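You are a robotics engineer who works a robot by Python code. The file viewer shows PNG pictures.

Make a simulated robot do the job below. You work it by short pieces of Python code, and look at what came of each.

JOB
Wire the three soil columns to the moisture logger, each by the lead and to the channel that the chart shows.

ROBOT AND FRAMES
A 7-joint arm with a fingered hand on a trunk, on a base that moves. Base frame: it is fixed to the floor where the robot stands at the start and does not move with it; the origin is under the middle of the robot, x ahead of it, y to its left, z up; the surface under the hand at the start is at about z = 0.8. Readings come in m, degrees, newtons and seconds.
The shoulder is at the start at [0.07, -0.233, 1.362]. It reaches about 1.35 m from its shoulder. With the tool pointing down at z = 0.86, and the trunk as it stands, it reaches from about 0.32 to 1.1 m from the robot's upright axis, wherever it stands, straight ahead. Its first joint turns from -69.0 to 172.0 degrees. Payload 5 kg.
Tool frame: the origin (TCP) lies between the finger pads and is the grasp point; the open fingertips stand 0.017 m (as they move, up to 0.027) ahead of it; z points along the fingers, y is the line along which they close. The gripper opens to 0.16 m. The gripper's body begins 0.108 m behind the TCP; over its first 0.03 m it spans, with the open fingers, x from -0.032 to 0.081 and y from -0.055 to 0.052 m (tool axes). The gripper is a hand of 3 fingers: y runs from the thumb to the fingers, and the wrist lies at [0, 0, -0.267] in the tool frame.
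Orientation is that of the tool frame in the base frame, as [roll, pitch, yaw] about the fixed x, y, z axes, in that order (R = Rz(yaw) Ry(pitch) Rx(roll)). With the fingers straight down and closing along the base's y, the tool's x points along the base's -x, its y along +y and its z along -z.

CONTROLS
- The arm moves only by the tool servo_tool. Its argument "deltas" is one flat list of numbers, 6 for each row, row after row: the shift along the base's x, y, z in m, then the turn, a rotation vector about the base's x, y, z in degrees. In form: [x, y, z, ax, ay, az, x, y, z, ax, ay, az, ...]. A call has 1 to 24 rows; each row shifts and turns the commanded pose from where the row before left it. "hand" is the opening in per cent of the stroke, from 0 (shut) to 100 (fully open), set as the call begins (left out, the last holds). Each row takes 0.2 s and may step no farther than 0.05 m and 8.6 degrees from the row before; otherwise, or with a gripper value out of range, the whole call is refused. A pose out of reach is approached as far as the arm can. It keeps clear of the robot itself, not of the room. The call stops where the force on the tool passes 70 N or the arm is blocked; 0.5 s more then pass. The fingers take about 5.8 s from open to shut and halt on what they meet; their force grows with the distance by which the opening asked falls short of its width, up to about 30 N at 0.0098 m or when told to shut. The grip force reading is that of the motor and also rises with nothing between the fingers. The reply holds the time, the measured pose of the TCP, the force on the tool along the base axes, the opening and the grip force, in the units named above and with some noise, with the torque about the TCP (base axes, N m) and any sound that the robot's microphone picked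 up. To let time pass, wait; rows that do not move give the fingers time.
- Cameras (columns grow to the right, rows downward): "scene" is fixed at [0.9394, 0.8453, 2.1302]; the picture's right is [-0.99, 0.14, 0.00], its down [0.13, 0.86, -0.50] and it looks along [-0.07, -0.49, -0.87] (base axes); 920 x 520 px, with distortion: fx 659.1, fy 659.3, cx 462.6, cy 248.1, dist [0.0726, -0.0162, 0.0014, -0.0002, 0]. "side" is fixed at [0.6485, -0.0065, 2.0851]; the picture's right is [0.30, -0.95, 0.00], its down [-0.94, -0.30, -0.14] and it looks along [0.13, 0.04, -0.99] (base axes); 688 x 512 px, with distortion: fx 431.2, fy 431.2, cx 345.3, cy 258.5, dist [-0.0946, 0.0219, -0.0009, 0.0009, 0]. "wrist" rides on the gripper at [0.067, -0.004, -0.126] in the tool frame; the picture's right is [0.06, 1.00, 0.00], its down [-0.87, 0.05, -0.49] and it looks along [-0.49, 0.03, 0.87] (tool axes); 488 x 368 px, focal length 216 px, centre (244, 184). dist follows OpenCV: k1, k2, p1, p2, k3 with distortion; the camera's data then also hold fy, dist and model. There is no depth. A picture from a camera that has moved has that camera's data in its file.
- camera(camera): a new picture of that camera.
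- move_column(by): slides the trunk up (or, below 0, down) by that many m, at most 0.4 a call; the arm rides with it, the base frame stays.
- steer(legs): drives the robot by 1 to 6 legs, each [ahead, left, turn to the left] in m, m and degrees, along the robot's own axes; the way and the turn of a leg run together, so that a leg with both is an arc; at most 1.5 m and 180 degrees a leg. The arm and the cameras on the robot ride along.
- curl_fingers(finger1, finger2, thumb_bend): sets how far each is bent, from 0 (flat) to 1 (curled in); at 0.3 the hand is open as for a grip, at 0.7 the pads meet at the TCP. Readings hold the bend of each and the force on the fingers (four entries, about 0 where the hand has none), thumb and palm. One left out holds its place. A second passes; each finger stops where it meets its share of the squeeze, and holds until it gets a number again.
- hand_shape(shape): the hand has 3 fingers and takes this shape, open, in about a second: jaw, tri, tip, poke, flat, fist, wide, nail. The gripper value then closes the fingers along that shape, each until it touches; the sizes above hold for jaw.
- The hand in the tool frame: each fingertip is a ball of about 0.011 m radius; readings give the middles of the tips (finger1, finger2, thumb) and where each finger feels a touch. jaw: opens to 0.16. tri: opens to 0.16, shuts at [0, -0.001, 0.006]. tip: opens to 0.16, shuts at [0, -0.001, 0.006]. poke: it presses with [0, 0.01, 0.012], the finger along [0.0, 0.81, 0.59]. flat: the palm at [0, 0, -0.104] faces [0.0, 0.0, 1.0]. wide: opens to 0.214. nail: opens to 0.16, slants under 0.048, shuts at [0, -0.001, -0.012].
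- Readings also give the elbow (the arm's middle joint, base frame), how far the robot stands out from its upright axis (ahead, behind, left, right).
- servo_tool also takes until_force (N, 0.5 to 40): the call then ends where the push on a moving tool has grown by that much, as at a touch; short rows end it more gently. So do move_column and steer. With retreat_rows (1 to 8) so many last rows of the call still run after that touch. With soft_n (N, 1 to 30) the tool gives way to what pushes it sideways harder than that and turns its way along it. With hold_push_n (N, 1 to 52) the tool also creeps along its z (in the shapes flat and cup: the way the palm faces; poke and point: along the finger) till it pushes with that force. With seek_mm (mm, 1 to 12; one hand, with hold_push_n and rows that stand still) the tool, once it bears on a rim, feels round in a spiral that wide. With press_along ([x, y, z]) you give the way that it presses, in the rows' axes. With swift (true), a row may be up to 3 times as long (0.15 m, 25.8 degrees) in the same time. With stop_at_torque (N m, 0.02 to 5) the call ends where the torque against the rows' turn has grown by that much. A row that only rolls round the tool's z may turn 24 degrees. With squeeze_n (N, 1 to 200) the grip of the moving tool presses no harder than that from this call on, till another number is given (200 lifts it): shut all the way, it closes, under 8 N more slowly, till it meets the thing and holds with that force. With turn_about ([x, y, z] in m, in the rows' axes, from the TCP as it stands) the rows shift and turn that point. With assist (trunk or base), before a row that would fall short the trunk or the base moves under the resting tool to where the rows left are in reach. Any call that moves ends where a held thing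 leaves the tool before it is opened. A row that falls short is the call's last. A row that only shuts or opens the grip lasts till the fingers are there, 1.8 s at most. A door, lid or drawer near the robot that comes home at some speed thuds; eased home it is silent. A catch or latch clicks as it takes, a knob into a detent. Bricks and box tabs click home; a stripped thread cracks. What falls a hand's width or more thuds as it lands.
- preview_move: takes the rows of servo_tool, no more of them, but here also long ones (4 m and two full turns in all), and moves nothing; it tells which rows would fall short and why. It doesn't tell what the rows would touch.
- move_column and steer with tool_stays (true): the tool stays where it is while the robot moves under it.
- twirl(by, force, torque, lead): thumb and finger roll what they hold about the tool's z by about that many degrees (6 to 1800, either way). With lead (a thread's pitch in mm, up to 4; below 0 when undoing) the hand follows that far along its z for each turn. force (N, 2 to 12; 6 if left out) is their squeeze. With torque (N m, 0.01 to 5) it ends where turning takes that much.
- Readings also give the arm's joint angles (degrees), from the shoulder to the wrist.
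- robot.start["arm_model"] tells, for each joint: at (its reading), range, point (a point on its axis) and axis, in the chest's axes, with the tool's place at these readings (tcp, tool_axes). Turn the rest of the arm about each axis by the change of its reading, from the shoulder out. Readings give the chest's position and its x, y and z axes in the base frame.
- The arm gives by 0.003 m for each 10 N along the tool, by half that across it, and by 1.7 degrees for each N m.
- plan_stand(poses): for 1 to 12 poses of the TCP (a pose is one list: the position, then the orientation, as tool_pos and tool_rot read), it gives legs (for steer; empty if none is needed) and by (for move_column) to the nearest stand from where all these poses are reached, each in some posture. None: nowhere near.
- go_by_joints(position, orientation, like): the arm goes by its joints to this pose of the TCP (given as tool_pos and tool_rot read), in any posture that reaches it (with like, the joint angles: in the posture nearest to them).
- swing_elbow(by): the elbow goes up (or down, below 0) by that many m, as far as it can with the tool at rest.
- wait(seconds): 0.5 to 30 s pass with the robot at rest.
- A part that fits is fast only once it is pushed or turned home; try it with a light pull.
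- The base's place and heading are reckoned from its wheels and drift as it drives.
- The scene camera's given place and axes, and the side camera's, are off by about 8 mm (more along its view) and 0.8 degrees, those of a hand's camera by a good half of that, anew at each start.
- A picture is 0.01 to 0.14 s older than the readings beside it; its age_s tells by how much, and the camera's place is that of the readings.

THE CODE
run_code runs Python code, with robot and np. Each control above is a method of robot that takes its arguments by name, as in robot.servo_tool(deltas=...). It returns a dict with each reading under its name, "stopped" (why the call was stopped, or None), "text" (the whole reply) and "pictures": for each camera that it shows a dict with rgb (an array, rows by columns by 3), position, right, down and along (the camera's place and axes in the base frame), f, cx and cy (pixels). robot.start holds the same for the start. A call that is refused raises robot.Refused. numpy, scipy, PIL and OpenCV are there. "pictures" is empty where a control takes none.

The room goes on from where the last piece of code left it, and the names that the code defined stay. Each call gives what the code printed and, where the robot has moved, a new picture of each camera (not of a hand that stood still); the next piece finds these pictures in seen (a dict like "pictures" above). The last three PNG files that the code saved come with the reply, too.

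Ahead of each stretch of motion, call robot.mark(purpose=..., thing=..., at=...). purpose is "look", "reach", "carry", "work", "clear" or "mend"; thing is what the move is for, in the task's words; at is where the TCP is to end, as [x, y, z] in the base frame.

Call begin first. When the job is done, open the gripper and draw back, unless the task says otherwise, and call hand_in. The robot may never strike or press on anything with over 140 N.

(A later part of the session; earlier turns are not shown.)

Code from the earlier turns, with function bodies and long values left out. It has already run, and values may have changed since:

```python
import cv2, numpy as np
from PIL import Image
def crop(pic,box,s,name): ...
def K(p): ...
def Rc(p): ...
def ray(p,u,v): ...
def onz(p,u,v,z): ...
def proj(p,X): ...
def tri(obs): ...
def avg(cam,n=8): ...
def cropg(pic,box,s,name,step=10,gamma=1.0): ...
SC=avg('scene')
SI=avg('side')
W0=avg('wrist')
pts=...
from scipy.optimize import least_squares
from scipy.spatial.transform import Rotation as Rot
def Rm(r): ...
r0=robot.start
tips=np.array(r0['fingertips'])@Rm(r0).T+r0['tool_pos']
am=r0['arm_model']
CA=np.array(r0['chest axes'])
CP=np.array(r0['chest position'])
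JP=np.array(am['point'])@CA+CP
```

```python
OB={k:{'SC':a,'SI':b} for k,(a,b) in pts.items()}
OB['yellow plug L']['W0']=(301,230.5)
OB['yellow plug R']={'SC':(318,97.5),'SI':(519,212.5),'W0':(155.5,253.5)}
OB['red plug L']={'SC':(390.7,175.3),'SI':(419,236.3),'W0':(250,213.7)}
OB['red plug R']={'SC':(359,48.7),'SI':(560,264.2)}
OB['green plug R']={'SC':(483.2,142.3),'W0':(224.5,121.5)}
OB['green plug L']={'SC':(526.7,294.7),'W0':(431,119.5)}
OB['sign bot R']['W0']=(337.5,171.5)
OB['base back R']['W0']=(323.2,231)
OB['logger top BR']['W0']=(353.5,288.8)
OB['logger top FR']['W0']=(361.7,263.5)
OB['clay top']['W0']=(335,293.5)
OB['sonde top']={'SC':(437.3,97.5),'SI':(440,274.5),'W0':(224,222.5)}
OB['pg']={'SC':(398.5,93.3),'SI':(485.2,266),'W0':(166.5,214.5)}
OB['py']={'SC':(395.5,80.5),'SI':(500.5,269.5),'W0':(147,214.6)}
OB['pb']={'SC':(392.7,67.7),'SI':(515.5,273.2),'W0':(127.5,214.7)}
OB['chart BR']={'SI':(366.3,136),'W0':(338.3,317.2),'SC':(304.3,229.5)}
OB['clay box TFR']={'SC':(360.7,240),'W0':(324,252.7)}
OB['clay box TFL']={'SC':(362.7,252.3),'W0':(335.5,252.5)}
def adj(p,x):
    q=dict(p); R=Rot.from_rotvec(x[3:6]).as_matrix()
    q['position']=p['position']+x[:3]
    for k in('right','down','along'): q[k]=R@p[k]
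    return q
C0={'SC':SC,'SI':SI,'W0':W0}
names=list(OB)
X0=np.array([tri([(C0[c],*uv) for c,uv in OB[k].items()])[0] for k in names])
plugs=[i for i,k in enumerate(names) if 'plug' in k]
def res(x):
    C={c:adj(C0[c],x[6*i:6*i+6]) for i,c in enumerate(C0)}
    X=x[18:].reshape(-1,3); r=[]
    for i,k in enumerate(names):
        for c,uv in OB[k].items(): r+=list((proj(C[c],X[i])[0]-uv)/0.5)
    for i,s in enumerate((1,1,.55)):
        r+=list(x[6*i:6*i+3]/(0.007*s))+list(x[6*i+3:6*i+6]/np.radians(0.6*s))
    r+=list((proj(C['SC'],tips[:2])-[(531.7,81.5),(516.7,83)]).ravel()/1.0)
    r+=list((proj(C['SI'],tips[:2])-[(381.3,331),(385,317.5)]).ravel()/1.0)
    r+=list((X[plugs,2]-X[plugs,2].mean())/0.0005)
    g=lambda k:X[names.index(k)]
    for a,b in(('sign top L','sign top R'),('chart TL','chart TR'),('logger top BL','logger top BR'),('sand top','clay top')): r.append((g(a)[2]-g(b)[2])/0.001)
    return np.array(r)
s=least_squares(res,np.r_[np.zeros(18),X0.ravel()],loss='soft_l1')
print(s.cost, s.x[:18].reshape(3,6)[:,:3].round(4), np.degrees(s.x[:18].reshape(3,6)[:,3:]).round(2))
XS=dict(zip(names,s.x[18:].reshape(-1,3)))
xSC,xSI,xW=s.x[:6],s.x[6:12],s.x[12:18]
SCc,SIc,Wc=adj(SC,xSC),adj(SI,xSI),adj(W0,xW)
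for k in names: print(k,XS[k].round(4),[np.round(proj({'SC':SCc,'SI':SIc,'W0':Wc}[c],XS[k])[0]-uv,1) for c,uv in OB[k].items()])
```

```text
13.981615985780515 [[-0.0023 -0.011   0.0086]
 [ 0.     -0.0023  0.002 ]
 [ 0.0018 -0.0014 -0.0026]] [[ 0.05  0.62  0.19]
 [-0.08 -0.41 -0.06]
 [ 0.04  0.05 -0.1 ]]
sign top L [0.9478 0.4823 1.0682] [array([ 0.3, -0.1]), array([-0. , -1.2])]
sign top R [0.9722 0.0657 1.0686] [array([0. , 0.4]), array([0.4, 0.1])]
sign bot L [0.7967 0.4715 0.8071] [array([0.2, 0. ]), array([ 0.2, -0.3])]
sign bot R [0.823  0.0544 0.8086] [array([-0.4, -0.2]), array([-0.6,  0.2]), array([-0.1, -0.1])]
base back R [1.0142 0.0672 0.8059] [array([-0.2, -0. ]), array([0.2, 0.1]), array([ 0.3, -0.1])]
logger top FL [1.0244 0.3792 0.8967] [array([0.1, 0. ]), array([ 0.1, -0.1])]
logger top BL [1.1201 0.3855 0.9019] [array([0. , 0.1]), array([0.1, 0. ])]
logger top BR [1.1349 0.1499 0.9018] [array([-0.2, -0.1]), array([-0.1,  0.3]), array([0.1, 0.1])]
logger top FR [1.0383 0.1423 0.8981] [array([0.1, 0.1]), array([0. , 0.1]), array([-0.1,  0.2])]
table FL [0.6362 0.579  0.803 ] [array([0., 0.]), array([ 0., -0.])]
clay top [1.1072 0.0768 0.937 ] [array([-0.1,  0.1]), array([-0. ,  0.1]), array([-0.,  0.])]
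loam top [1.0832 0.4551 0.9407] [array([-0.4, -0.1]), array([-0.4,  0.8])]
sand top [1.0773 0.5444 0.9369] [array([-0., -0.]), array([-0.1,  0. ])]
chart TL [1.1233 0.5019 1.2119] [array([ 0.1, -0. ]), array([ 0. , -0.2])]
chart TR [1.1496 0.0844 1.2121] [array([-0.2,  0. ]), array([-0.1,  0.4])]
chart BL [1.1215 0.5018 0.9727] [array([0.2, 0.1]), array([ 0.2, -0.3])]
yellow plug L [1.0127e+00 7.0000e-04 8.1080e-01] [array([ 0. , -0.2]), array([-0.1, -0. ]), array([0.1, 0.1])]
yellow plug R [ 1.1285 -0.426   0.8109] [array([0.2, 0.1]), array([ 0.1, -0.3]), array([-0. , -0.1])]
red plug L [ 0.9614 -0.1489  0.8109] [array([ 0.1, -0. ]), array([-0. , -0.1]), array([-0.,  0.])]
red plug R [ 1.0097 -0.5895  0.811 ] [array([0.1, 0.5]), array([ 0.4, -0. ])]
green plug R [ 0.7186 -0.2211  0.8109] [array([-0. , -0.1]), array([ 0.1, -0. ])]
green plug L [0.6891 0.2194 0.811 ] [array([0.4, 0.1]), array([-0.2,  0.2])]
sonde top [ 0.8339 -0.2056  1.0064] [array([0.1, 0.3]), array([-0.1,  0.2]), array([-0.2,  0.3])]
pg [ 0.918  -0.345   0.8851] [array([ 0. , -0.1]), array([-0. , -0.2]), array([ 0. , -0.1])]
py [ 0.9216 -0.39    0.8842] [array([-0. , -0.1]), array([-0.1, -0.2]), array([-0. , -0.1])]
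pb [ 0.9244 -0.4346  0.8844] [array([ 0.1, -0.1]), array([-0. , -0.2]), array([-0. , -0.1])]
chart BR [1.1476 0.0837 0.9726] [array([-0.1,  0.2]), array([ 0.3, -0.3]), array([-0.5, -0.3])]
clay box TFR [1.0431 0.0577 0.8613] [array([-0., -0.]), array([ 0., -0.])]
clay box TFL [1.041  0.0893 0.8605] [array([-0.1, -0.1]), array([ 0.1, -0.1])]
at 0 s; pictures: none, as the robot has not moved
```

```python
d=[XS['sign top L']-XS['sign top R'],XS['chart TL']-XS['chart TR'],XS['logger top FL']-XS['logger top FR'],XS['sand top']-XS['clay top'],XS['sign bot L']-XS['sign bot R']]
print([np.degrees(np.arctan2(-a[0],a[1])).round(2) for a in d])
YB=3.5
RB=Rot.from_euler('z',YB,degrees=True).as_matrix()
toB=lambda X:np.array(X)@RB
frB=lambda U:np.array(U)@RB.T
for k in names: print(k,toB(XS[k]).round(4))
def onplane(p,u,v,n,c):
    r=ray(p,u,v); return p['position']+r*(c-p['position']@n)/(r@n)
for a,b in(((386,285),(396.5,259)),((404,392),(415.5,373))):
    g=toB(onz(SCc,*a,.806)); print('gusset',g.round(4),toB(onplane(SCc,*b,RB[:,1],g[1])).round(4))
for uv in((423,385),(432,388),(426,372),(423,378)):
    for z in (1.28,1.30): print(uv,z,((onz(SIc,*uv,z)-r0['tool_pos'])@Rm(r0)).round(3))
for uv in((439,313),(450,315)):
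    for z in (1.28,1.30,1.33): print('knob',uv,z,((onz(SIc,*uv,z)-r0['tool_pos'])@Rm(r0)).round(3))
cropg(W0,(205,108,250,135),24,'a.png',step=5)
cropg(SC,(345,215,410,300),14,'b.png',step=5,gamma=.8)
cropg(SC,(360,355,430,480),9,'c.png',step=5,gamma=.8)
```

```text
[np.float64(3.35), np.float64(3.61), np.float64(3.36), np.float64(3.66), np.float64(3.61)]
sign top L [0.9755 0.4235 1.0682]
sign top R [0.9744 0.0063 1.0686]
sign bot L [0.824  0.422  0.8071]
sign bot R [0.8248 0.0041 0.8086]
base back R [1.0164 0.0052 0.8059]
logger top FL [1.0457 0.316  0.8967]
logger top BL [1.1416 0.3164 0.9019]
logger top BR [1.1419 0.0803 0.9018]
logger top FR [1.0451 0.0787 0.8981]
table FL [0.6704 0.539  0.803 ]
clay top [1.1098 0.0091 0.937 ]
loam top [1.109  0.3881 0.9407]
sand top [1.1085 0.4776 0.9369]
chart TL [1.1519 0.4324 1.2119]
chart TR [1.1527 0.0141 1.2121]
chart BL [1.1501 0.4324 0.9727]
yellow plug L [ 1.0108 -0.0611  0.8108]
yellow plug R [ 1.1004 -0.4941  0.8109]
red plug L [ 0.9505 -0.2073  0.8109]
red plug R [ 0.9718 -0.6501  0.811 ]
green plug R [ 0.7037 -0.2646  0.8109]
green plug L [0.7012 0.177  0.811 ]
sonde top [ 0.8198 -0.2561  1.0064]
pg [ 0.8952 -0.4004  0.8851]
py [ 0.896  -0.4456  0.8842]
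pb [ 0.8961 -0.4902  0.8844]
chart BR [1.1506 0.0135 0.9726]
clay box TFR [ 1.0447 -0.0061  0.8613]
clay box TFL [1.0445 0.0256 0.8605]
gusset [1.0064 0.0884 0.806 ] [0.9742 0.0884 0.9156]
gusset [1.0053 0.3396 0.806 ] [0.9762 0.3396 0.9056]
(423, 385) 1.28 [ 0.087 -0.    -0.123]
(423, 385) 1.3 [ 0.086  0.004 -0.143]
(432, 388) 1.28 [ 0.088 -0.018 -0.123]
(432, 388) 1.3 [ 0.086 -0.013 -0.143]
(426, 372) 1.28 [ 0.063  0.001 -0.123]
(426, 372) 1.3 [ 0.062  0.006 -0.143]
(423, 378) 1.28 [ 0.075  0.003 -0.123]
(423, 378) 1.3 [ 0.074  0.008 -0.143]
knob (439, 313) 1.28 [-0.048  0.008 -0.123]
knob (439, 313) 1.3 [-0.046  0.012 -0.143]
knob (439, 313) 1.33 [-0.044  0.018 -0.173]
knob (450, 315) 1.28 [-0.05  -0.013 -0.123]
knob (450, 315) 1.3 [-0.049 -0.008 -0.143]
knob (450, 315) 1.33 [-0.046 -0.001 -0.173]
at 0 s; pictures: a.png, b.png, c.png
```

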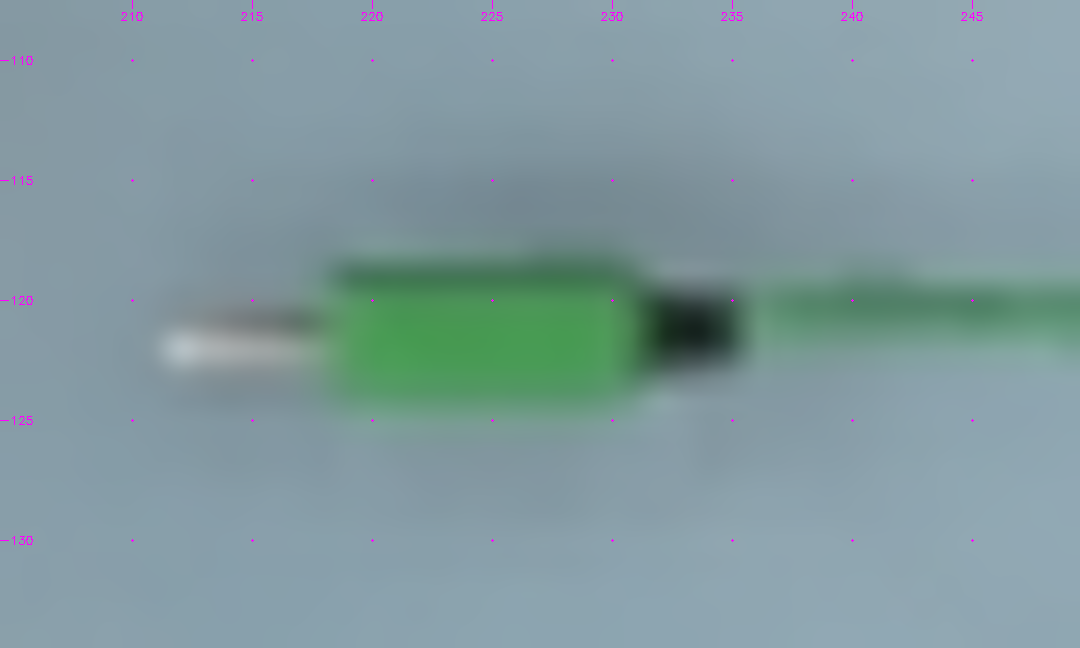

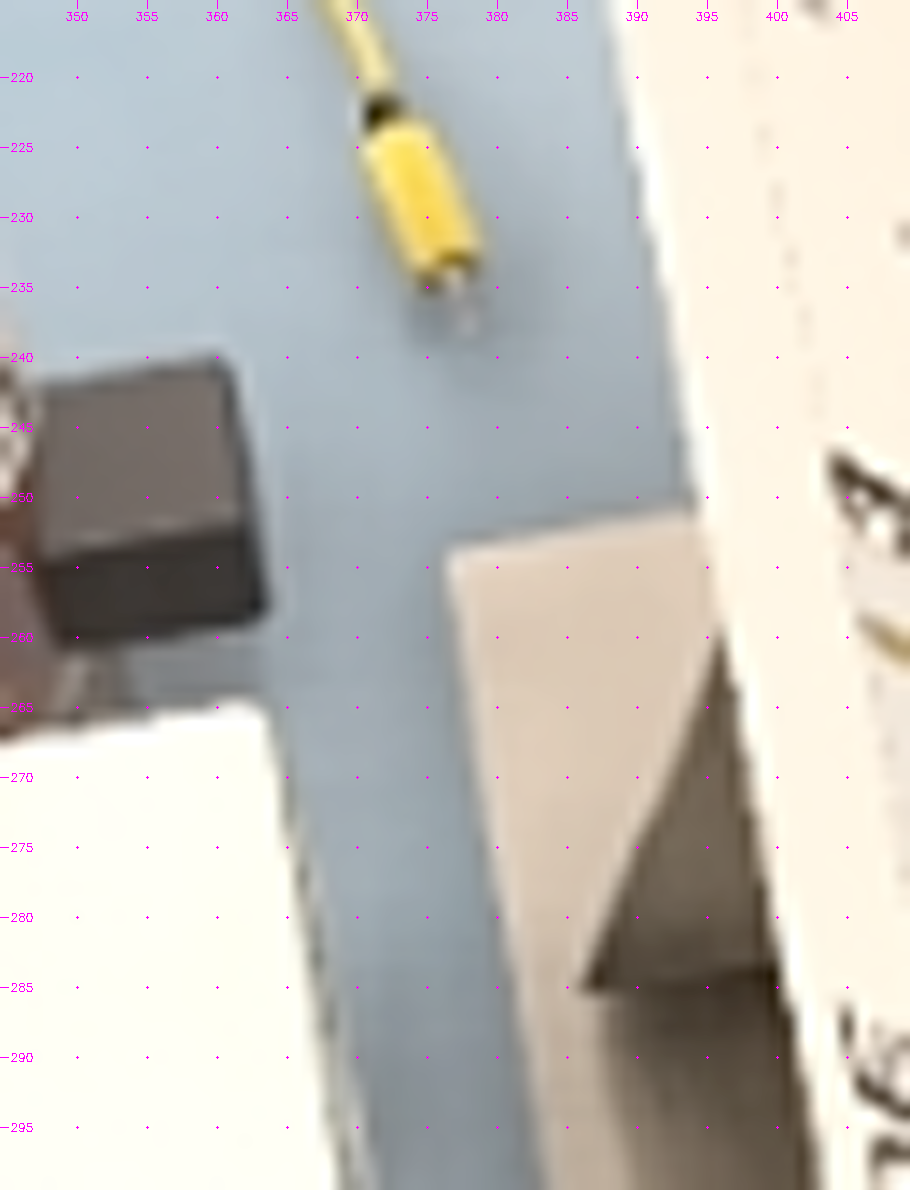

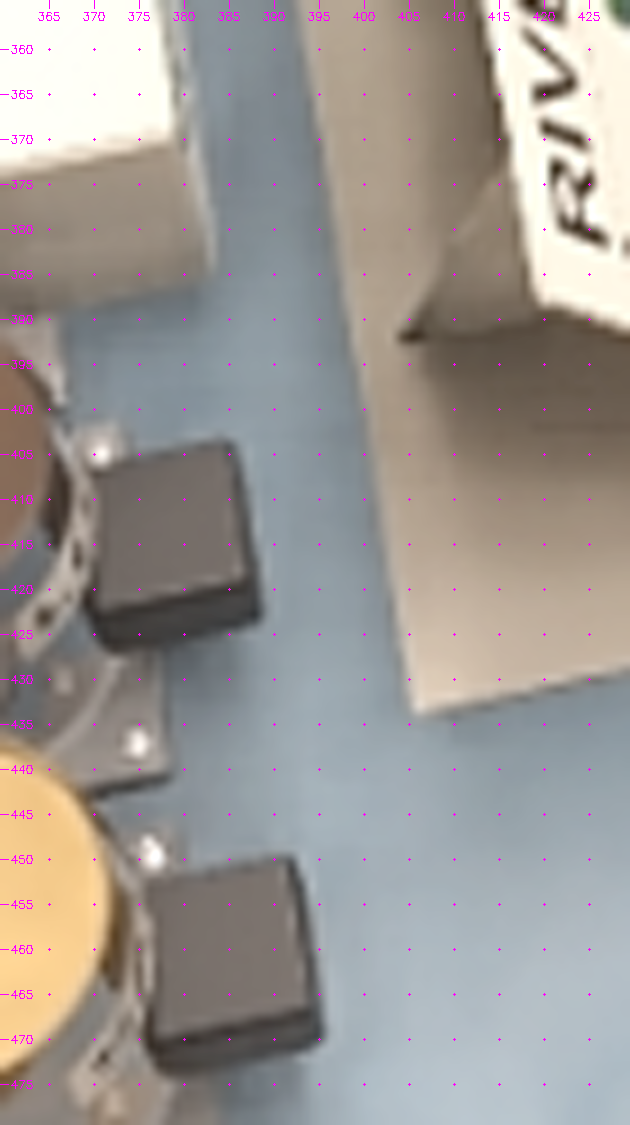

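```python
q0=np.array(am['at']); AX=np.array(am['axis']); AX/=np.linalg.norm(AX,axis=1)[:,None]; PT=np.array(am['point']); RNG=np.array(am['range'])
def fk(q):
    R=np.eye(3); t=np.zeros(3); P=[];A=[]
    for i in range(7):
        P.append(R@PT[i]+t);A.append(R@AX[i])
        Ri=cv2.Rodrigues(AX[i]*np.radians(q[i]-q0[i]))[0]
        t=t+R@(PT[i]-Ri@PT[i]); R=R@Ri
    return R@np.array(am['tcp'])+t, R@np.array(am['tool_axes']).T, np.array(P), np.array(A)
def Rz(a): return Rot.from_euler('z',a,degrees=True).as_matrix()
def Ry(a): return Rot.from_euler('y',a,degrees=True).as_matrix()
def Rx(a): return Rot.from_euler('x',a,degrees=True).as_matrix()
RD=np.diag([-1.,1,-1])
def Rgrip(head,tilt): # plug heading (deg), wrist leaning toward the pin by tilt
    return Rz(head)@Ry(tilt)@RD
def ik(p,R,chest,yaw,qi,j5=None):
    Cz=Rz(yaw); pl=Cz.T@(p-chest); Rl=Cz.T@R
    def f(q):
        a,b,_,_=fk(q); r=np.r_[(a-pl)*100,np.degrees(cv2.Rodrigues(b@Rl.T)[0].ravel())*.3]
        return np.r_[r,(q[4]-j5)*.01] if j5 is not None else np.r_[r,(q-qi)*1e-4]
    s=least_squares(f,np.clip(qi,RNG[:,0]+.01,RNG[:,1]-.01),bounds=(RNG[:,0],RNG[:,1]))
    a,b,P,A=fk(s.x)
    return s.x,np.linalg.norm(s.fun[:6]),P@Cz.T+chest
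for base,zc in(((0.27,0.25),1.36),((0.27,0.25),1.52),((0.27,0.1),1.52),((0.15,0.25),1.52)):
  print('base',base,zc)
  for U,h,t in(((1.028,0.22,.85),0,15),((1.028,0.48,.85),0,15),((0.95,-0.35,.82),-90,15),((0.70,0.18,.82),90,15)):
    for j5 in(-80,-50,-20):
        q,e,Pj=ik(frB(U),RB@Rgrip(h,t),np.r_[base,zc],0,q0,j5)
        print(U,q.round(0),round(e,2),'elbow',toB(Pj[3]).round(2),'J5',toB(Pj[4]).round(3))
print(robot.preview_move(deltas=[0.28,0.03,-0.3,0,0,90]))
```

```text
base (0.27, 0.25) 1.36
(1.028, 0.22, 0.85) [  87.   12. -106.   78.  -80.   14.   62.] 0.0 elbow [ 0.88 -0.11  1.32] J5 [1.101 0.231 1.201]
(1.028, 0.22, 0.85) [ 103.    4. -135.   84.  -50.   32.   76.] 0.0 elbow [ 0.89 -0.04  1.46] J5 [1.071 0.232 1.197]
(1.028, 0.22, 0.85) [ 108.   -2. -147.   86.  -34.   37.   85.] 0.01 elbow [0.88 0.01 1.51] J5 [1.062 0.225 1.195]
(1.028, 0.48, 0.85) [  86.  -14. -108.   53.  -80.   21.   64.] 0.0 elbow [0.88 0.14 1.31] J5 [1.091 0.495 1.201]
(1.028, 0.48, 0.85) [  99.  -19. -135.   63.  -50.   43.   85.] 0.0 elbow [0.87 0.18 1.42] J5 [1.053 0.486 1.191]
(1.028, 0.48, 0.85) [ 105.  -23. -146.   67.  -30.   49.   99.] 0.02 elbow [0.85 0.21 1.46] J5 [1.046 0.468 1.186]
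(0.95, -0.35, 0.82) [ 55.  65. -64.  85. -80.   2. 102.] 0.0 elbow [ 0.53 -0.51  1.23] J5 [ 0.949 -0.441  1.169]
(0.95, -0.35, 0.82) [ 102.   62. -135.   90.  -50.   20.  115.] 0.0 elbow [ 0.59 -0.5   1.4 ] J5 [ 0.937 -0.414  1.171]
(0.95, -0.35, 0.82) [ 109.   59. -147.   91.  -42.   23.  119.] 0.01 elbow [ 0.61 -0.48  1.44] J5 [ 0.932 -0.411  1.17 ]
(0.7, 0.18, 0.82) [  89.    7. -119.  128.  -80.  -11.   28.] 0.0 elbow [ 0.89 -0.06  1.34] J5 [0.716 0.282 1.165]
(0.7, 0.18, 0.82) [ 108.   -9. -139.  129.  -50.   -6.   32.] 0.0 elbow [0.87 0.08 1.5 ] J5 [0.709 0.279 1.167]
(0.7, 0.18, 0.82) [ 115.  -18. -147.  130.  -36.   -5.   34.] 0.0 elbow [0.84 0.16 1.56] J5 [0.706 0.278 1.167]
base (0.27, 0.25) 1.52
(1.028, 0.22, 0.85) [  72.    9. -100.   65.  -80.    1.   52.] 0.0 elbow [ 0.86 -0.09  1.34] J5 [1.12  0.222 1.199]
(1.028, 0.22, 0.85) [  89.    2. -136.   72.  -50.   26.   71.] 0.0 elbow [ 0.9  -0.02  1.49] J5 [1.081 0.234 1.2  ]
(1.028, 0.22, 0.85) [  93.   -3. -147.   74.  -37.   31.   79.] 0.01 elbow [0.9  0.02 1.52] J5 [1.071 0.229 1.198]
(1.028, 0.48, 0.85) [  71.  -21. -106.   31.  -80.   10.   50.] 0.0 elbow [0.83 0.2  1.35] J5 [1.109 0.49  1.201]
(1.028, 0.48, 0.85) [  83.  -23. -139.   47.  -52.   39.   77.] 0.01 elbow [0.85 0.21 1.43] J5 [1.06  0.493 1.193]
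(1.028, 0.48, 0.85) [  84.  -23. -141.   48.  -50.   40.   79.] 0.08 elbow [0.85 0.21 1.44] J5 [1.058 0.49  1.193]
(0.95, -0.35, 0.82) [ 34.  53. -41.  71. -80. -12.  88.] 0.0 elbow [ 0.53 -0.45  1.25] J5 [ 0.949 -0.462  1.161]
(0.95, -0.35, 0.82) [  73.   60. -110.   77.  -50.   13.  106.] 0.0 elbow [ 0.6  -0.48  1.42] J5 [ 0.944 -0.422  1.172]
(0.95, -0.35, 0.82) [  92.   52. -147.   80.  -27.   22.  121.] 0.0 elbow [ 0.67 -0.45  1.51] J5 [ 0.931 -0.412  1.17 ]
(0.7, 0.18, 0.82) [  73.    8. -122.  114.  -80.  -25.   17.] 0.0 elbow [ 0.86 -0.08  1.34] J5 [0.738 0.283 1.157]
(0.7, 0.18, 0.82) [  91.  -10. -147.  116.  -50.  -15.   25.] 0.0 elbow [0.89 0.08 1.5 ] J5 [0.722 0.283 1.163]
(0.7, 0.18, 0.82) [  91.  -10. -147.  116.  -49.  -15.   26.] 0.01 elbow [0.89 0.09 1.5 ] J5 [0.721 0.282 1.163]
base (0.27, 0.1) 1.52
(1.028, 0.22, 0.85) [  72.   -7. -102.   49.  -80.    5.   53.] 0.0 elbow [ 0.86 -0.08  1.34] J5 [1.115 0.225 1.2  ]
(1.028, 0.22, 0.85) [  86.  -12. -137.   59.  -50.   33.   75.] 0.0 elbow [ 0.87 -0.04  1.46] J5 [1.069 0.233 1.197]
(1.028, 0.22, 0.85) [  90.  -15. -147.   62.  -37.   38.   85.] 0.01 elbow [ 0.87 -0.01  1.49] J5 [1.06  0.225 1.194]
(1.028, 0.48, 0.85) [ 66. -23. -92.  33. -71.  -6.  52.] 4.56 elbow [0.8  0.08 1.32] J5 [1.062 0.393 1.206]
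(1.028, 0.48, 0.85) [ 67. -23. -93.  34. -71.  -5.  52.] 4.56 elbow [0.8  0.08 1.32] J5 [1.061 0.394 1.206]
(1.028, 0.48, 0.85) [ 67. -23. -93.  34. -71.  -5.  52.] 4.56 elbow [0.8  0.08 1.32] J5 [1.06  0.394 1.206]
(0.95, -0.35, 0.82) [ 34.  48. -44.  82. -80. -18. 103.] 0.0 elbow [ 0.55 -0.57  1.22] J5 [ 0.956 -0.469  1.157]
(0.95, -0.35, 0.82) [  72.   55. -108.   88.  -50.    4.  118.] 0.0 elbow [ 0.63 -0.61  1.4 ] J5 [ 0.947 -0.437  1.17 ]
(0.95, -0.35, 0.82) [  93.   44. -147.   90.  -25.   14.  133.] 0.0 elbow [ 0.72 -0.55  1.52] J5 [ 0.935 -0.427  1.17 ]
(0.7, 0.18, 0.82) [  73.   -7. -121.  102.  -80.  -17.   20.] 0.0 elbow [ 0.86 -0.08  1.34] J5 [0.726 0.282 1.162]
(0.7, 0.18, 0.82) [  91.  -23. -142.  105.  -51.   -3.   30.] 0.0 elbow [0.85 0.06 1.51] J5 [0.704 0.276 1.168]
(0.7, 0.18, 0.82) [  92.  -23. -142.  105.  -50.   -3.   30.] 0.02 elbow [0.85 0.06 1.51] J5 [0.704 0.275 1.168]
base (0.15, 0.25) 1.52
(1.028, 0.22, 0.85) [  74.   -6. -110.   27.  -80.   17.   32.] 0.0 elbow [0.75 0.07 1.36] J5 [1.107 0.244 1.198]
(1.028, 0.22, 0.85) [  85.   -8. -145.   46.  -50.   44.   61.] 0.0 elbow [0.77 0.07 1.44] J5 [1.059 0.252 1.188]
(1.028, 0.22, 0.85) [  85.   -8. -147.   47.  -48.   45.   63.] 0.02 elbow [0.77 0.07 1.45] J5 [1.057 0.25  1.188]
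(1.028, 0.48, 0.85) [  80.  -23. -146.   33.  -42.   46.   76.] 2.9 elbow [0.73 0.22 1.41] J5 [1.01  0.448 1.192]
(1.028, 0.48, 0.85) [  81.  -23. -147.   34.  -41.   47.   77.] 2.9 elbow [0.73 0.22 1.41] J5 [1.01  0.447 1.191]
(1.028, 0.48, 0.85) [  81.  -23. -147.   34.  -41.   47.   77.] 2.9 elbow [0.73 0.22 1.41] J5 [1.01  0.447 1.191]
(0.95, -0.35, 0.82) [ 51.  43. -51.  45. -80. -11.  77.] 0.0 elbow [ 0.54 -0.37  1.27] J5 [ 0.946 -0.46   1.162]
(0.95, -0.35, 0.82) [  76.   46. -116.   57.  -51.   25.  104.] 0.0 elbow [ 0.59 -0.4   1.41] J5 [ 0.941 -0.404  1.17 ]
(0.95, -0.35, 0.82) [  87.   41. -147.   62.  -25.   35.  124.] 0.0 elbow [ 0.63 -0.37  1.47] J5 [ 0.919 -0.396  1.164]
(0.7, 0.18, 0.82) [  73.   12. -116.  102.  -80.  -22.    1.] 0.0 elbow [ 0.74 -0.11  1.35] J5 [0.736 0.272 1.162]
(0.7, 0.18, 0.82) [  92.   -4. -145.  105.  -50.   -7.   12.] 0.0 elbow [0.78 0.04 1.52] J5 [0.712 0.276 1.167]
(0.7, 0.18, 0.82) [  93.   -6. -147.  106.  -48.   -6.   13.] 0.01 elbow [0.78 0.05 1.53] J5 [0.71  0.275 1.168]
{'stopped': None, 'text': 'every row is in reach\nfingertips at the last pose, as now bent (base frame): [[0.859, -0.166, 0.85], [0.859, -0.136, 0.85], [1.041, -0.151, 0.852]]', 'every row is in reach': '', 'fingertips at the last pose, as now bent (base frame)': [[0.859, -0.166, 0.85], [0.859, -0.136, 0.85], [1.041, -0.151, 0.852]], 'pictures': {}}
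at 0 s; pictures: scene, wrist, side
```

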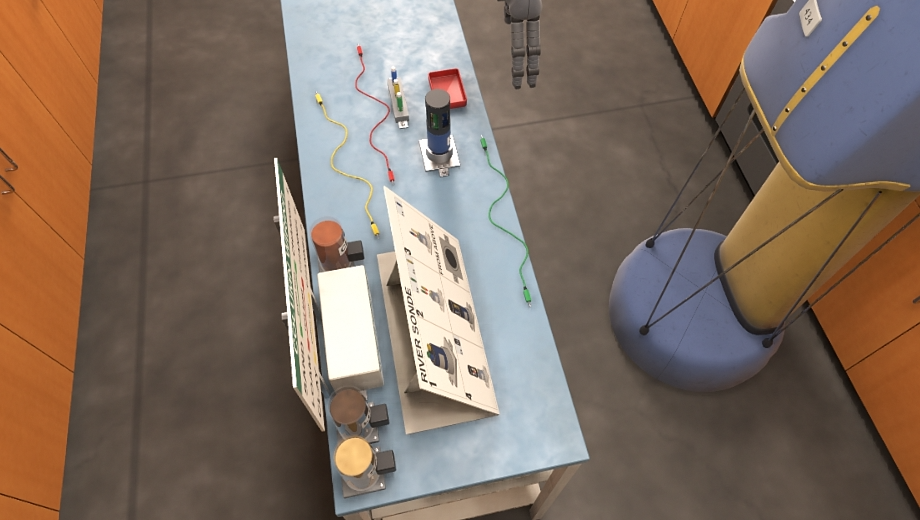

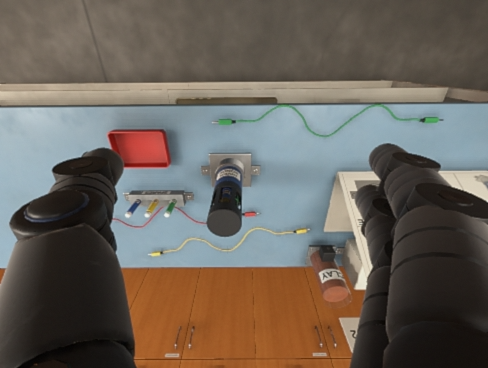

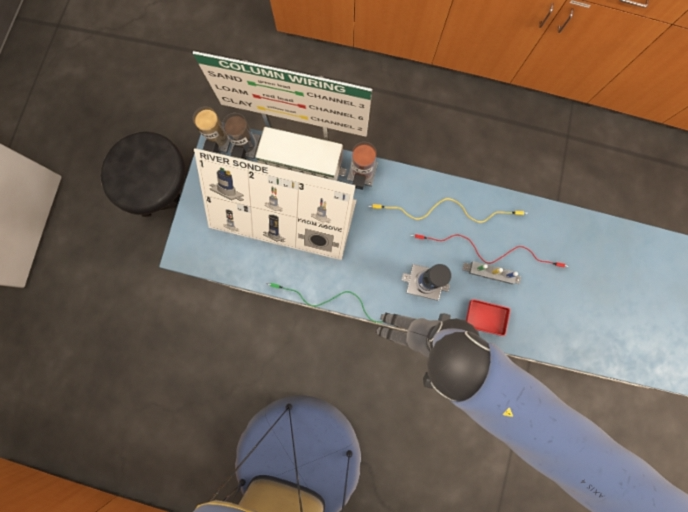

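```python
keys=[((1.028,0.01,.85),0,15),((1.028,0.22,.85),0,15),((1.028,0.48,.85),0,15),((0.95,-0.35,.82),-90,15),((0.95,-0.21,.82),90,15),((1.08,-0.25,.82),-100,15),((0.70,0.18,.82),90,15),((0.72,0.1,.82),-90,15)]
for base,zc in(((0.22,0.38),1.36),((0.26,0.36),1.36),((0.24,0.33),1.30)):
  print('base',base,zc)
  for U,h,t in keys:
    for j5 in(-78,-55):
        q,e,Pj=ik(frB(U),RB@Rgrip(h,t),np.r_[base,zc],0,q0,j5)
        print(U,h,q.round(0),round(e,2),'elbow',toB(Pj[3]).round(2),'J5',toB(Pj[4]).round(3))
def eul(R): return Rot.from_matrix(R).as_euler('xyz',degrees=True)
print(robot.plan_stand(poses=[list(map(float,np.r_[frB(U),eul(RB@Rgrip(h,t))])) for U,h,t in keys])['text'])
```

```text
base (0.22, 0.38) 1.36
(1.028, 0.01, 0.85) 0 [  92.   33. -116.   75.  -78.   18.   37.] 0.0 elbow [ 0.77 -0.17  1.36] J5 [1.104 0.033 1.199]
(1.028, 0.01, 0.85) 0 [ 104.   25. -143.   80.  -55.   32.   49.] 0.0 elbow [ 0.79 -0.11  1.46] J5 [1.081 0.043 1.194]
(1.028, 0.22, 0.85) 0 [  90.   19. -112.   76.  -78.   17.   52.] 0.0 elbow [ 0.82 -0.05  1.35] J5 [1.099 0.237 1.2  ]
(1.028, 0.22, 0.85) 0 [ 102.   13. -136.   80.  -55.   32.   63.] 0.0 elbow [0.83 0.   1.45] J5 [1.074 0.243 1.196]
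(1.028, 0.48, 0.85) 0 [  88.   -3. -111.   61.  -78.   22.   61.] 0.0 elbow [0.85 0.17 1.33] J5 [1.09  0.497 1.2  ]
(1.028, 0.48, 0.85) 0 [  99.   -8. -133.   67.  -55.   39.   75.] 0.0 elbow [0.85 0.21 1.42] J5 [1.061 0.495 1.193]
(0.95, -0.35, 0.82) -90 [ 71.  62. -84.  63. -78.  12.  86.] 0.0 elbow [ 0.54 -0.36  1.27] J5 [ 0.951 -0.424  1.172]
(0.95, -0.35, 0.82) -90 [  97.   60. -131.   69.  -55.   30.  100.] 0.0 elbow [ 0.57 -0.35  1.38] J5 [ 0.942 -0.395  1.168]
(0.95, -0.21, 0.82) 90 [  84.   55. -106.   91.  -78.  -16.  -56.] 0.0 elbow [ 0.61 -0.33  1.32] J5 [ 0.964 -0.138  1.171]
(0.95, -0.21, 0.82) 90 [ 107.   44. -147.   95.  -55.   -1.  -46.] 0.0 elbow [ 0.68 -0.26  1.46] J5 [ 0.951 -0.118  1.169]
(1.08, -0.25, 0.82) -100 [ 72.  49. -80.  52. -78.   8.  98.] 0.0 elbow [ 0.65 -0.29  1.25] J5 [ 1.064 -0.329  1.171]
(1.08, -0.25, 0.82) -100 [  91.   48. -123.   60.  -55.   30.  115.] 0.0 elbow [ 0.67 -0.29  1.35] J5 [ 1.052 -0.295  1.168]
(0.7, 0.18, 0.82) 90 [  92.   23. -123.  130.  -78.  -16.   13.] 0.0 elbow [ 0.81 -0.09  1.36] J5 [0.726 0.278 1.164]
(0.7, 0.18, 0.82) 90 [ 106.   10. -143.  131.  -55.  -13.   16.] 0.0 elbow [0.83 0.02 1.49] J5 [0.72  0.278 1.165]
(0.72, 0.1, 0.82) -90 [ 46.  61. -65. 129. -78. -16. 145.] 0.0 elbow [ 0.49 -0.35  1.17] J5 [ 0.741 -0.007  1.162]
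(0.72, 0.1, 0.82) -90 [  85.   61. -114.  129.  -55.  -12.  148.] 0.0 elbow [ 0.56 -0.36  1.32] J5 [ 0.736 -0.003  1.164]
base (0.26, 0.36) 1.36
(1.028, 0.01, 0.85) 0 [  91.   35. -114.   83.  -78.   15.   43.] 0.0 elbow [ 0.79 -0.21  1.36] J5 [1.105 0.028 1.2  ]
(1.028, 0.01, 0.85) 0 [ 105.   27. -142.   87.  -55.   28.   53.] 0.0 elbow [ 0.82 -0.15  1.47] J5 [1.084 0.037 1.197]
(1.028, 0.22, 0.85) 0 [  89.   21. -110.   83.  -78.   15.   58.] 0.0 elbow [ 0.86 -0.09  1.34] J5 [1.101 0.233 1.201]
(1.028, 0.22, 0.85) 0 [ 102.   14. -134.   87.  -55.   28.   68.] 0.0 elbow [ 0.87 -0.03  1.46] J5 [1.078 0.237 1.198]
(1.028, 0.48, 0.85) 0 [  88.   -3. -109.   67.  -78.   19.   66.] 0.0 elbow [0.89 0.14 1.33] J5 [1.093 0.492 1.201]
(1.028, 0.48, 0.85) 0 [  99.   -8. -130.   73.  -55.   35.   79.] 0.0 elbow [0.89 0.18 1.43] J5 [1.066 0.49  1.196]
(0.95, -0.35, 0.82) -90 [ 64.  67. -76.  72. -78.   9.  90.] 0.0 elbow [ 0.53 -0.4   1.26] J5 [ 0.95  -0.429  1.171]
(0.95, -0.35, 0.82) -90 [  99.   64. -131.   77.  -55.   25.  102.] 0.0 elbow [ 0.57 -0.4   1.38] J5 [ 0.941 -0.403  1.17 ]
(0.95, -0.21, 0.82) 90 [  86.   57. -109.   98.  -78.  -17.  -51.] 0.0 elbow [ 0.64 -0.36  1.33] J5 [ 0.967 -0.138  1.17 ]
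(0.95, -0.21, 0.82) 90 [ 108.   46. -147.  101.  -56.   -5.  -43.] 0.0 elbow [ 0.7  -0.3   1.46] J5 [ 0.956 -0.122  1.17 ]
(1.08, -0.25, 0.82) -100 [ 68.  54. -75.  64. -78.   5. 104.] 0.0 elbow [ 0.64 -0.34  1.24] J5 [ 1.063 -0.334  1.17 ]
(1.08, -0.25, 0.82) -100 [  92.   53. -121.   70.  -55.   24.  118.] 0.0 elbow [ 0.67 -0.34  1.36] J5 [ 1.052 -0.304  1.17 ]
(0.7, 0.18, 0.82) 90 [  91.   19. -124.  134.  -78.  -17.   21.] 0.0 elbow [ 0.86 -0.07  1.36] J5 [0.725 0.282 1.162]
(0.7, 0.18, 0.82) 90 [ 105.    6. -142.  134.  -55.  -14.   23.] 0.0 elbow [0.88 0.04 1.48] J5 [0.721 0.281 1.164]
(0.72, 0.1, 0.82) -90 [ 45.  61. -66. 133. -78. -19. 150.] 0.0 elbow [ 0.53 -0.37  1.16] J5 [ 0.746 -0.007  1.16 ]
(0.72, 0.1, 0.82) -90 [  84.   60. -115.  134.  -55.  -16.  152.] 0.0 elbow [ 0.61 -0.38  1.31] J5 [ 0.743 -0.004  1.162]
base (0.24, 0.33) 1.3
(1.028, 0.01, 0.85) 0 [  98.   32. -118.   83.  -78.   21.   45.] 0.0 elbow [ 0.79 -0.21  1.35] J5 [1.097 0.034 1.199]
(1.028, 0.01, 0.85) 0 [ 110.   23. -143.   87.  -55.   34.   55.] 0.0 elbow [ 0.8  -0.15  1.46] J5 [1.076 0.04  1.194]
(1.028, 0.22, 0.85) 0 [  95.   17. -112.   81.  -78.   21.   59.] 0.0 elbow [ 0.85 -0.08  1.34] J5 [1.092 0.238 1.2  ]
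(1.028, 0.22, 0.85) 0 [ 107.   11. -135.   85.  -55.   34.   69.] 0.0 elbow [ 0.84 -0.03  1.44] J5 [1.069 0.239 1.196]
(1.028, 0.48, 0.85) 0 [  93.   -7. -111.   63.  -78.   26.   65.] 0.0 elbow [0.87 0.15 1.32] J5 [1.083 0.497 1.199]
(1.028, 0.48, 0.85) 0 [ 104.  -11. -131.   69.  -55.   42.   79.] 0.0 elbow [0.85 0.18 1.41] J5 [1.055 0.492 1.191]
(0.95, -0.35, 0.82) -90 [ 78.  67. -89.  77. -78.  13.  96.] 0.0 elbow [ 0.53 -0.43  1.25] J5 [ 0.948 -0.423  1.172]
(0.95, -0.35, 0.82) -90 [ 108.   62. -138.   81.  -55.   28.  107.] 0.0 elbow [ 0.56 -0.42  1.37] J5 [ 0.937 -0.4    1.169]
(0.95, -0.21, 0.82) 90 [  97.   53. -117.  100.  -78.  -10.  -46.] 0.0 elbow [ 0.65 -0.37  1.33] J5 [ 0.962 -0.129  1.17 ]
(0.95, -0.21, 0.82) 90 [ 114.   43. -147.  102.  -59.   -0.  -40.] 0.0 elbow [ 0.69 -0.31  1.45] J5 [ 0.951 -0.117  1.169]
(1.08, -0.25, 0.82) -100 [ 77.  53. -84.  67. -78.   9. 110.] 0.0 elbow [ 0.64 -0.37  1.23] J5 [ 1.061 -0.328  1.171]
(1.08, -0.25, 0.82) -100 [  99.   51. -126.   73.  -55.   27.  123.] 0.0 elbow [ 0.66 -0.35  1.34] J5 [ 1.047 -0.301  1.168]
(0.7, 0.18, 0.82) 90 [  98.   17. -121.  135.  -78.   -9.   22.] 0.0 elbow [ 0.85 -0.08  1.36] J5 [0.713 0.278 1.166]
(0.7, 0.18, 0.82) 90 [ 112.    5. -138.  135.  -55.   -6.   24.] 0.0 elbow [0.84 0.03 1.49] J5 [0.709 0.277 1.167]
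(0.72, 0.1, 0.82) -90 [ 62.  58. -77. 136. -78. -13. 159.] 0.0 elbow [ 0.57 -0.39  1.16] J5 [ 0.739 -0.     1.165]
(0.72, 0.1, 0.82) -90 [  95.   56. -120.  136.  -55.  -11.  160.] 0.0 elbow [ 0.63 -0.38  1.32] J5 [7.370e-01 1.000e-03 1.166e+00]
legs: [[0.3, 0.3, 0.0]]
by: 0.0
at 0 s; pictures: scene, wrist, side
```

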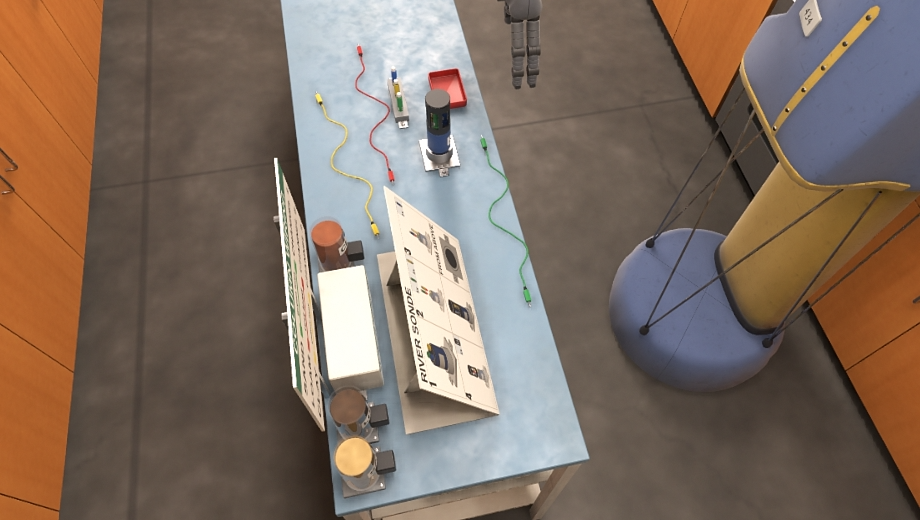

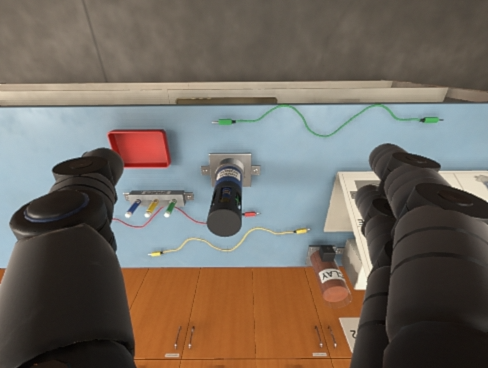

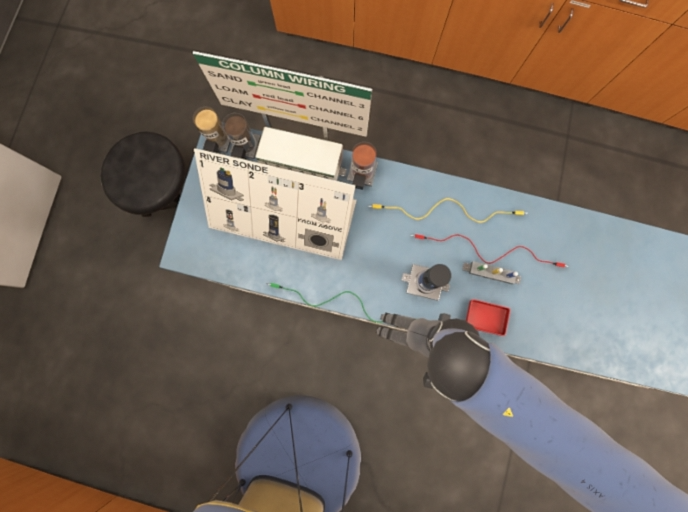

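```python
robot.mark(purpose='reach',thing='green lead',at=[0.919,0.178,1.157])
r=robot.steer(legs=[[0.25,0.36,0]])
print(r['text'])
W1=avg('wrist');SC1=avg('scene');SI1=avg('side');r1=r
crop(np.rot90(W1['rgb'],2).copy(),(0,0,488,368),2.5,'a.png')
```

```text
clock: 2.8
tool_pos: [0.9181, 0.1744, 1.1573]
tool_rot: [179.8, 0.0, -179.9]
contact_force: [0.4, 1.1, 1.2]
torque: [0.02, -0.01, 0.02]
finger_gap: 0.16
grip_force: 0.0
shape: jaw
bend: [0.3, 0.3, 0.3]
finger forces: [0.0, 0.0, 0.0, 0.1, 0.0, 0.1]
fingertips: [[0.0149, 0.09, 0.0053], [-0.0148, 0.09, 0.006], [0.0001, -0.0924, 0.005]]
joint angles: [115.5, 40.2, -103.8, 117.4, -83.8, 18.3, 75.9]
elbow: [0.7322, -0.2095, 1.546]
trunk travel left (down, up): [-0.752, 0.188]
robot x, y, heading: [0.2516, 0.3556, 0.2]
stands out: [0.724, 0.28, 0.28, 0.663]
chest position: [0.2538, 0.3506, 1.3622]
chest axes: [[1.0, 0.0032, -0.0037], [-0.0032, 1.0, 0.0049], [0.0037, -0.0049, 1.0]]
at 3 s; pictures: scene, wrist, side, a.png
```

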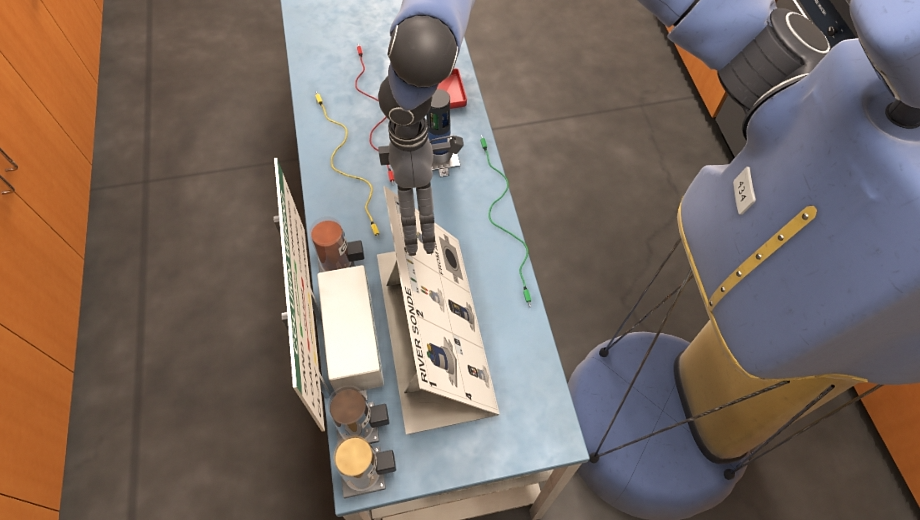

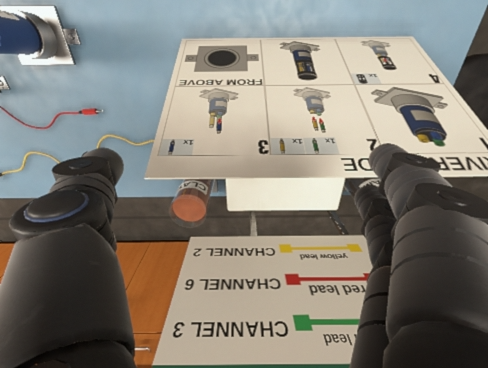

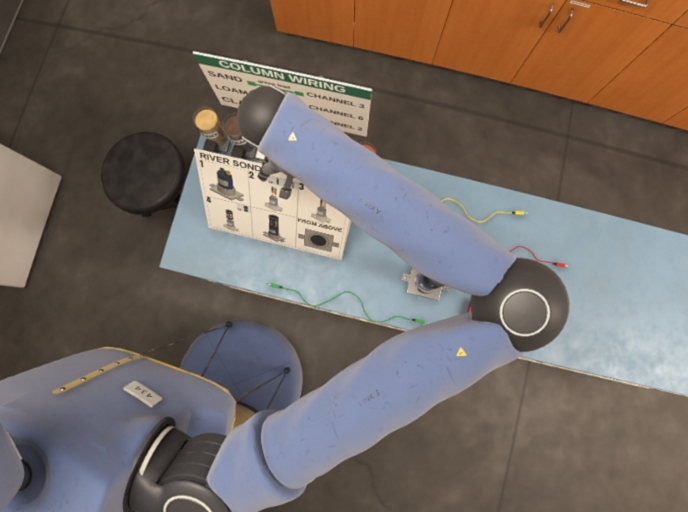

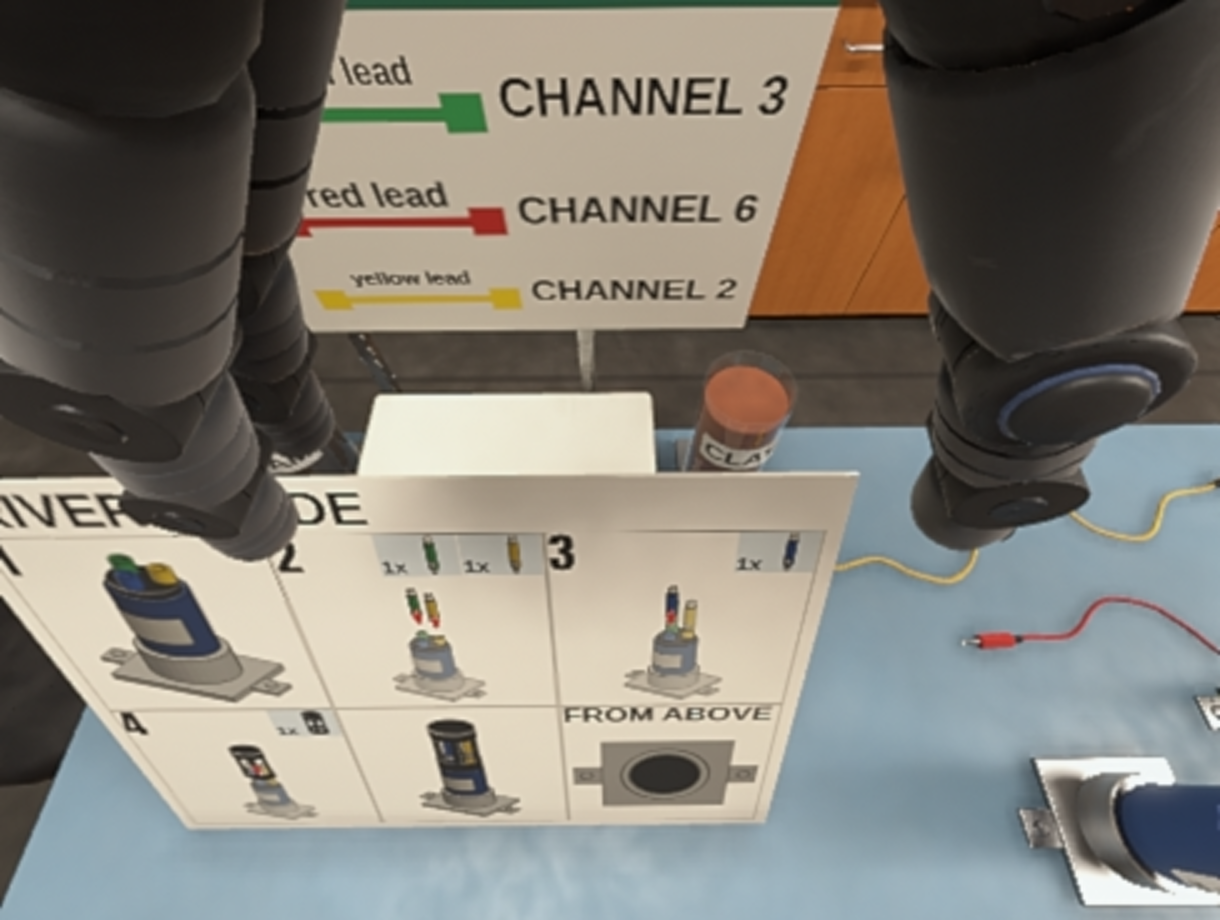

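```python
R1=Rm(r1);p1=np.array(r1['tool_pos'])
# rectified view of the hand in its x-z plane
xs=np.arange(-0.12,0.12,0.0004); zs=np.arange(-0.42,0.04,0.0004)
G=np.array([[x,0,z] for z in zs for x in xs])@R1.T+p1
uv=proj(SCc,G).reshape(len(zs),len(xs),2).astype(np.float32)
im=cv2.remap(SC1['rgb'],uv[...,0],uv[...,1],cv2.INTER_CUBIC); im=(255*(im/255.)**.7).astype(np.uint8)
for x in np.arange(-.1,.11,.02):
    for z in np.arange(-.4,.03,.02): cv2.circle(im,(int((x+.12)/.0004),int((z+.42)/.0004)),2,(255,0,255) if abs(x)>1e-6 else (0,255,0),-1)
for z in np.arange(-.4,.03,.04): cv2.putText(im,'%.2f'%z,(0,int((z+.42)/.0004)),0,.4,(255,255,0),1)
Image.fromarray(im).save('a.png')
cropg(W1,(60,20,280,260),5,'b.png')
cropg(W1,(280,20,488,260),5,'c.png')
for k in('sign top R','sign bot R','sign bot L','logger top BR','logger top BL','clay top','chart BR','red plug L'): print(k,proj(adj(W1,xW),XS[k]).round(1))
tips1=np.array(r1['fingertips'])@R1.T+p1
print(proj(SCc,tips1))
```

```text
sign top R [[144.3 178.6]]
sign bot R [[181.4  38.5]]
sign bot L [[410.2  38.6]]
logger top BR [[226.7 210.6]]
logger top BL [[335.5 210.3]]
clay top [[188.3 208.1]]
chart BR [[189.2 236.8]]
red plug L [[ 88.2 110.5]]
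[[429.25106289 246.90277152]
 [412.1318205  249.15615583]
 [409.69681494 163.76664619]]
at 3 s; pictures: a.png, b.png, c.png
```

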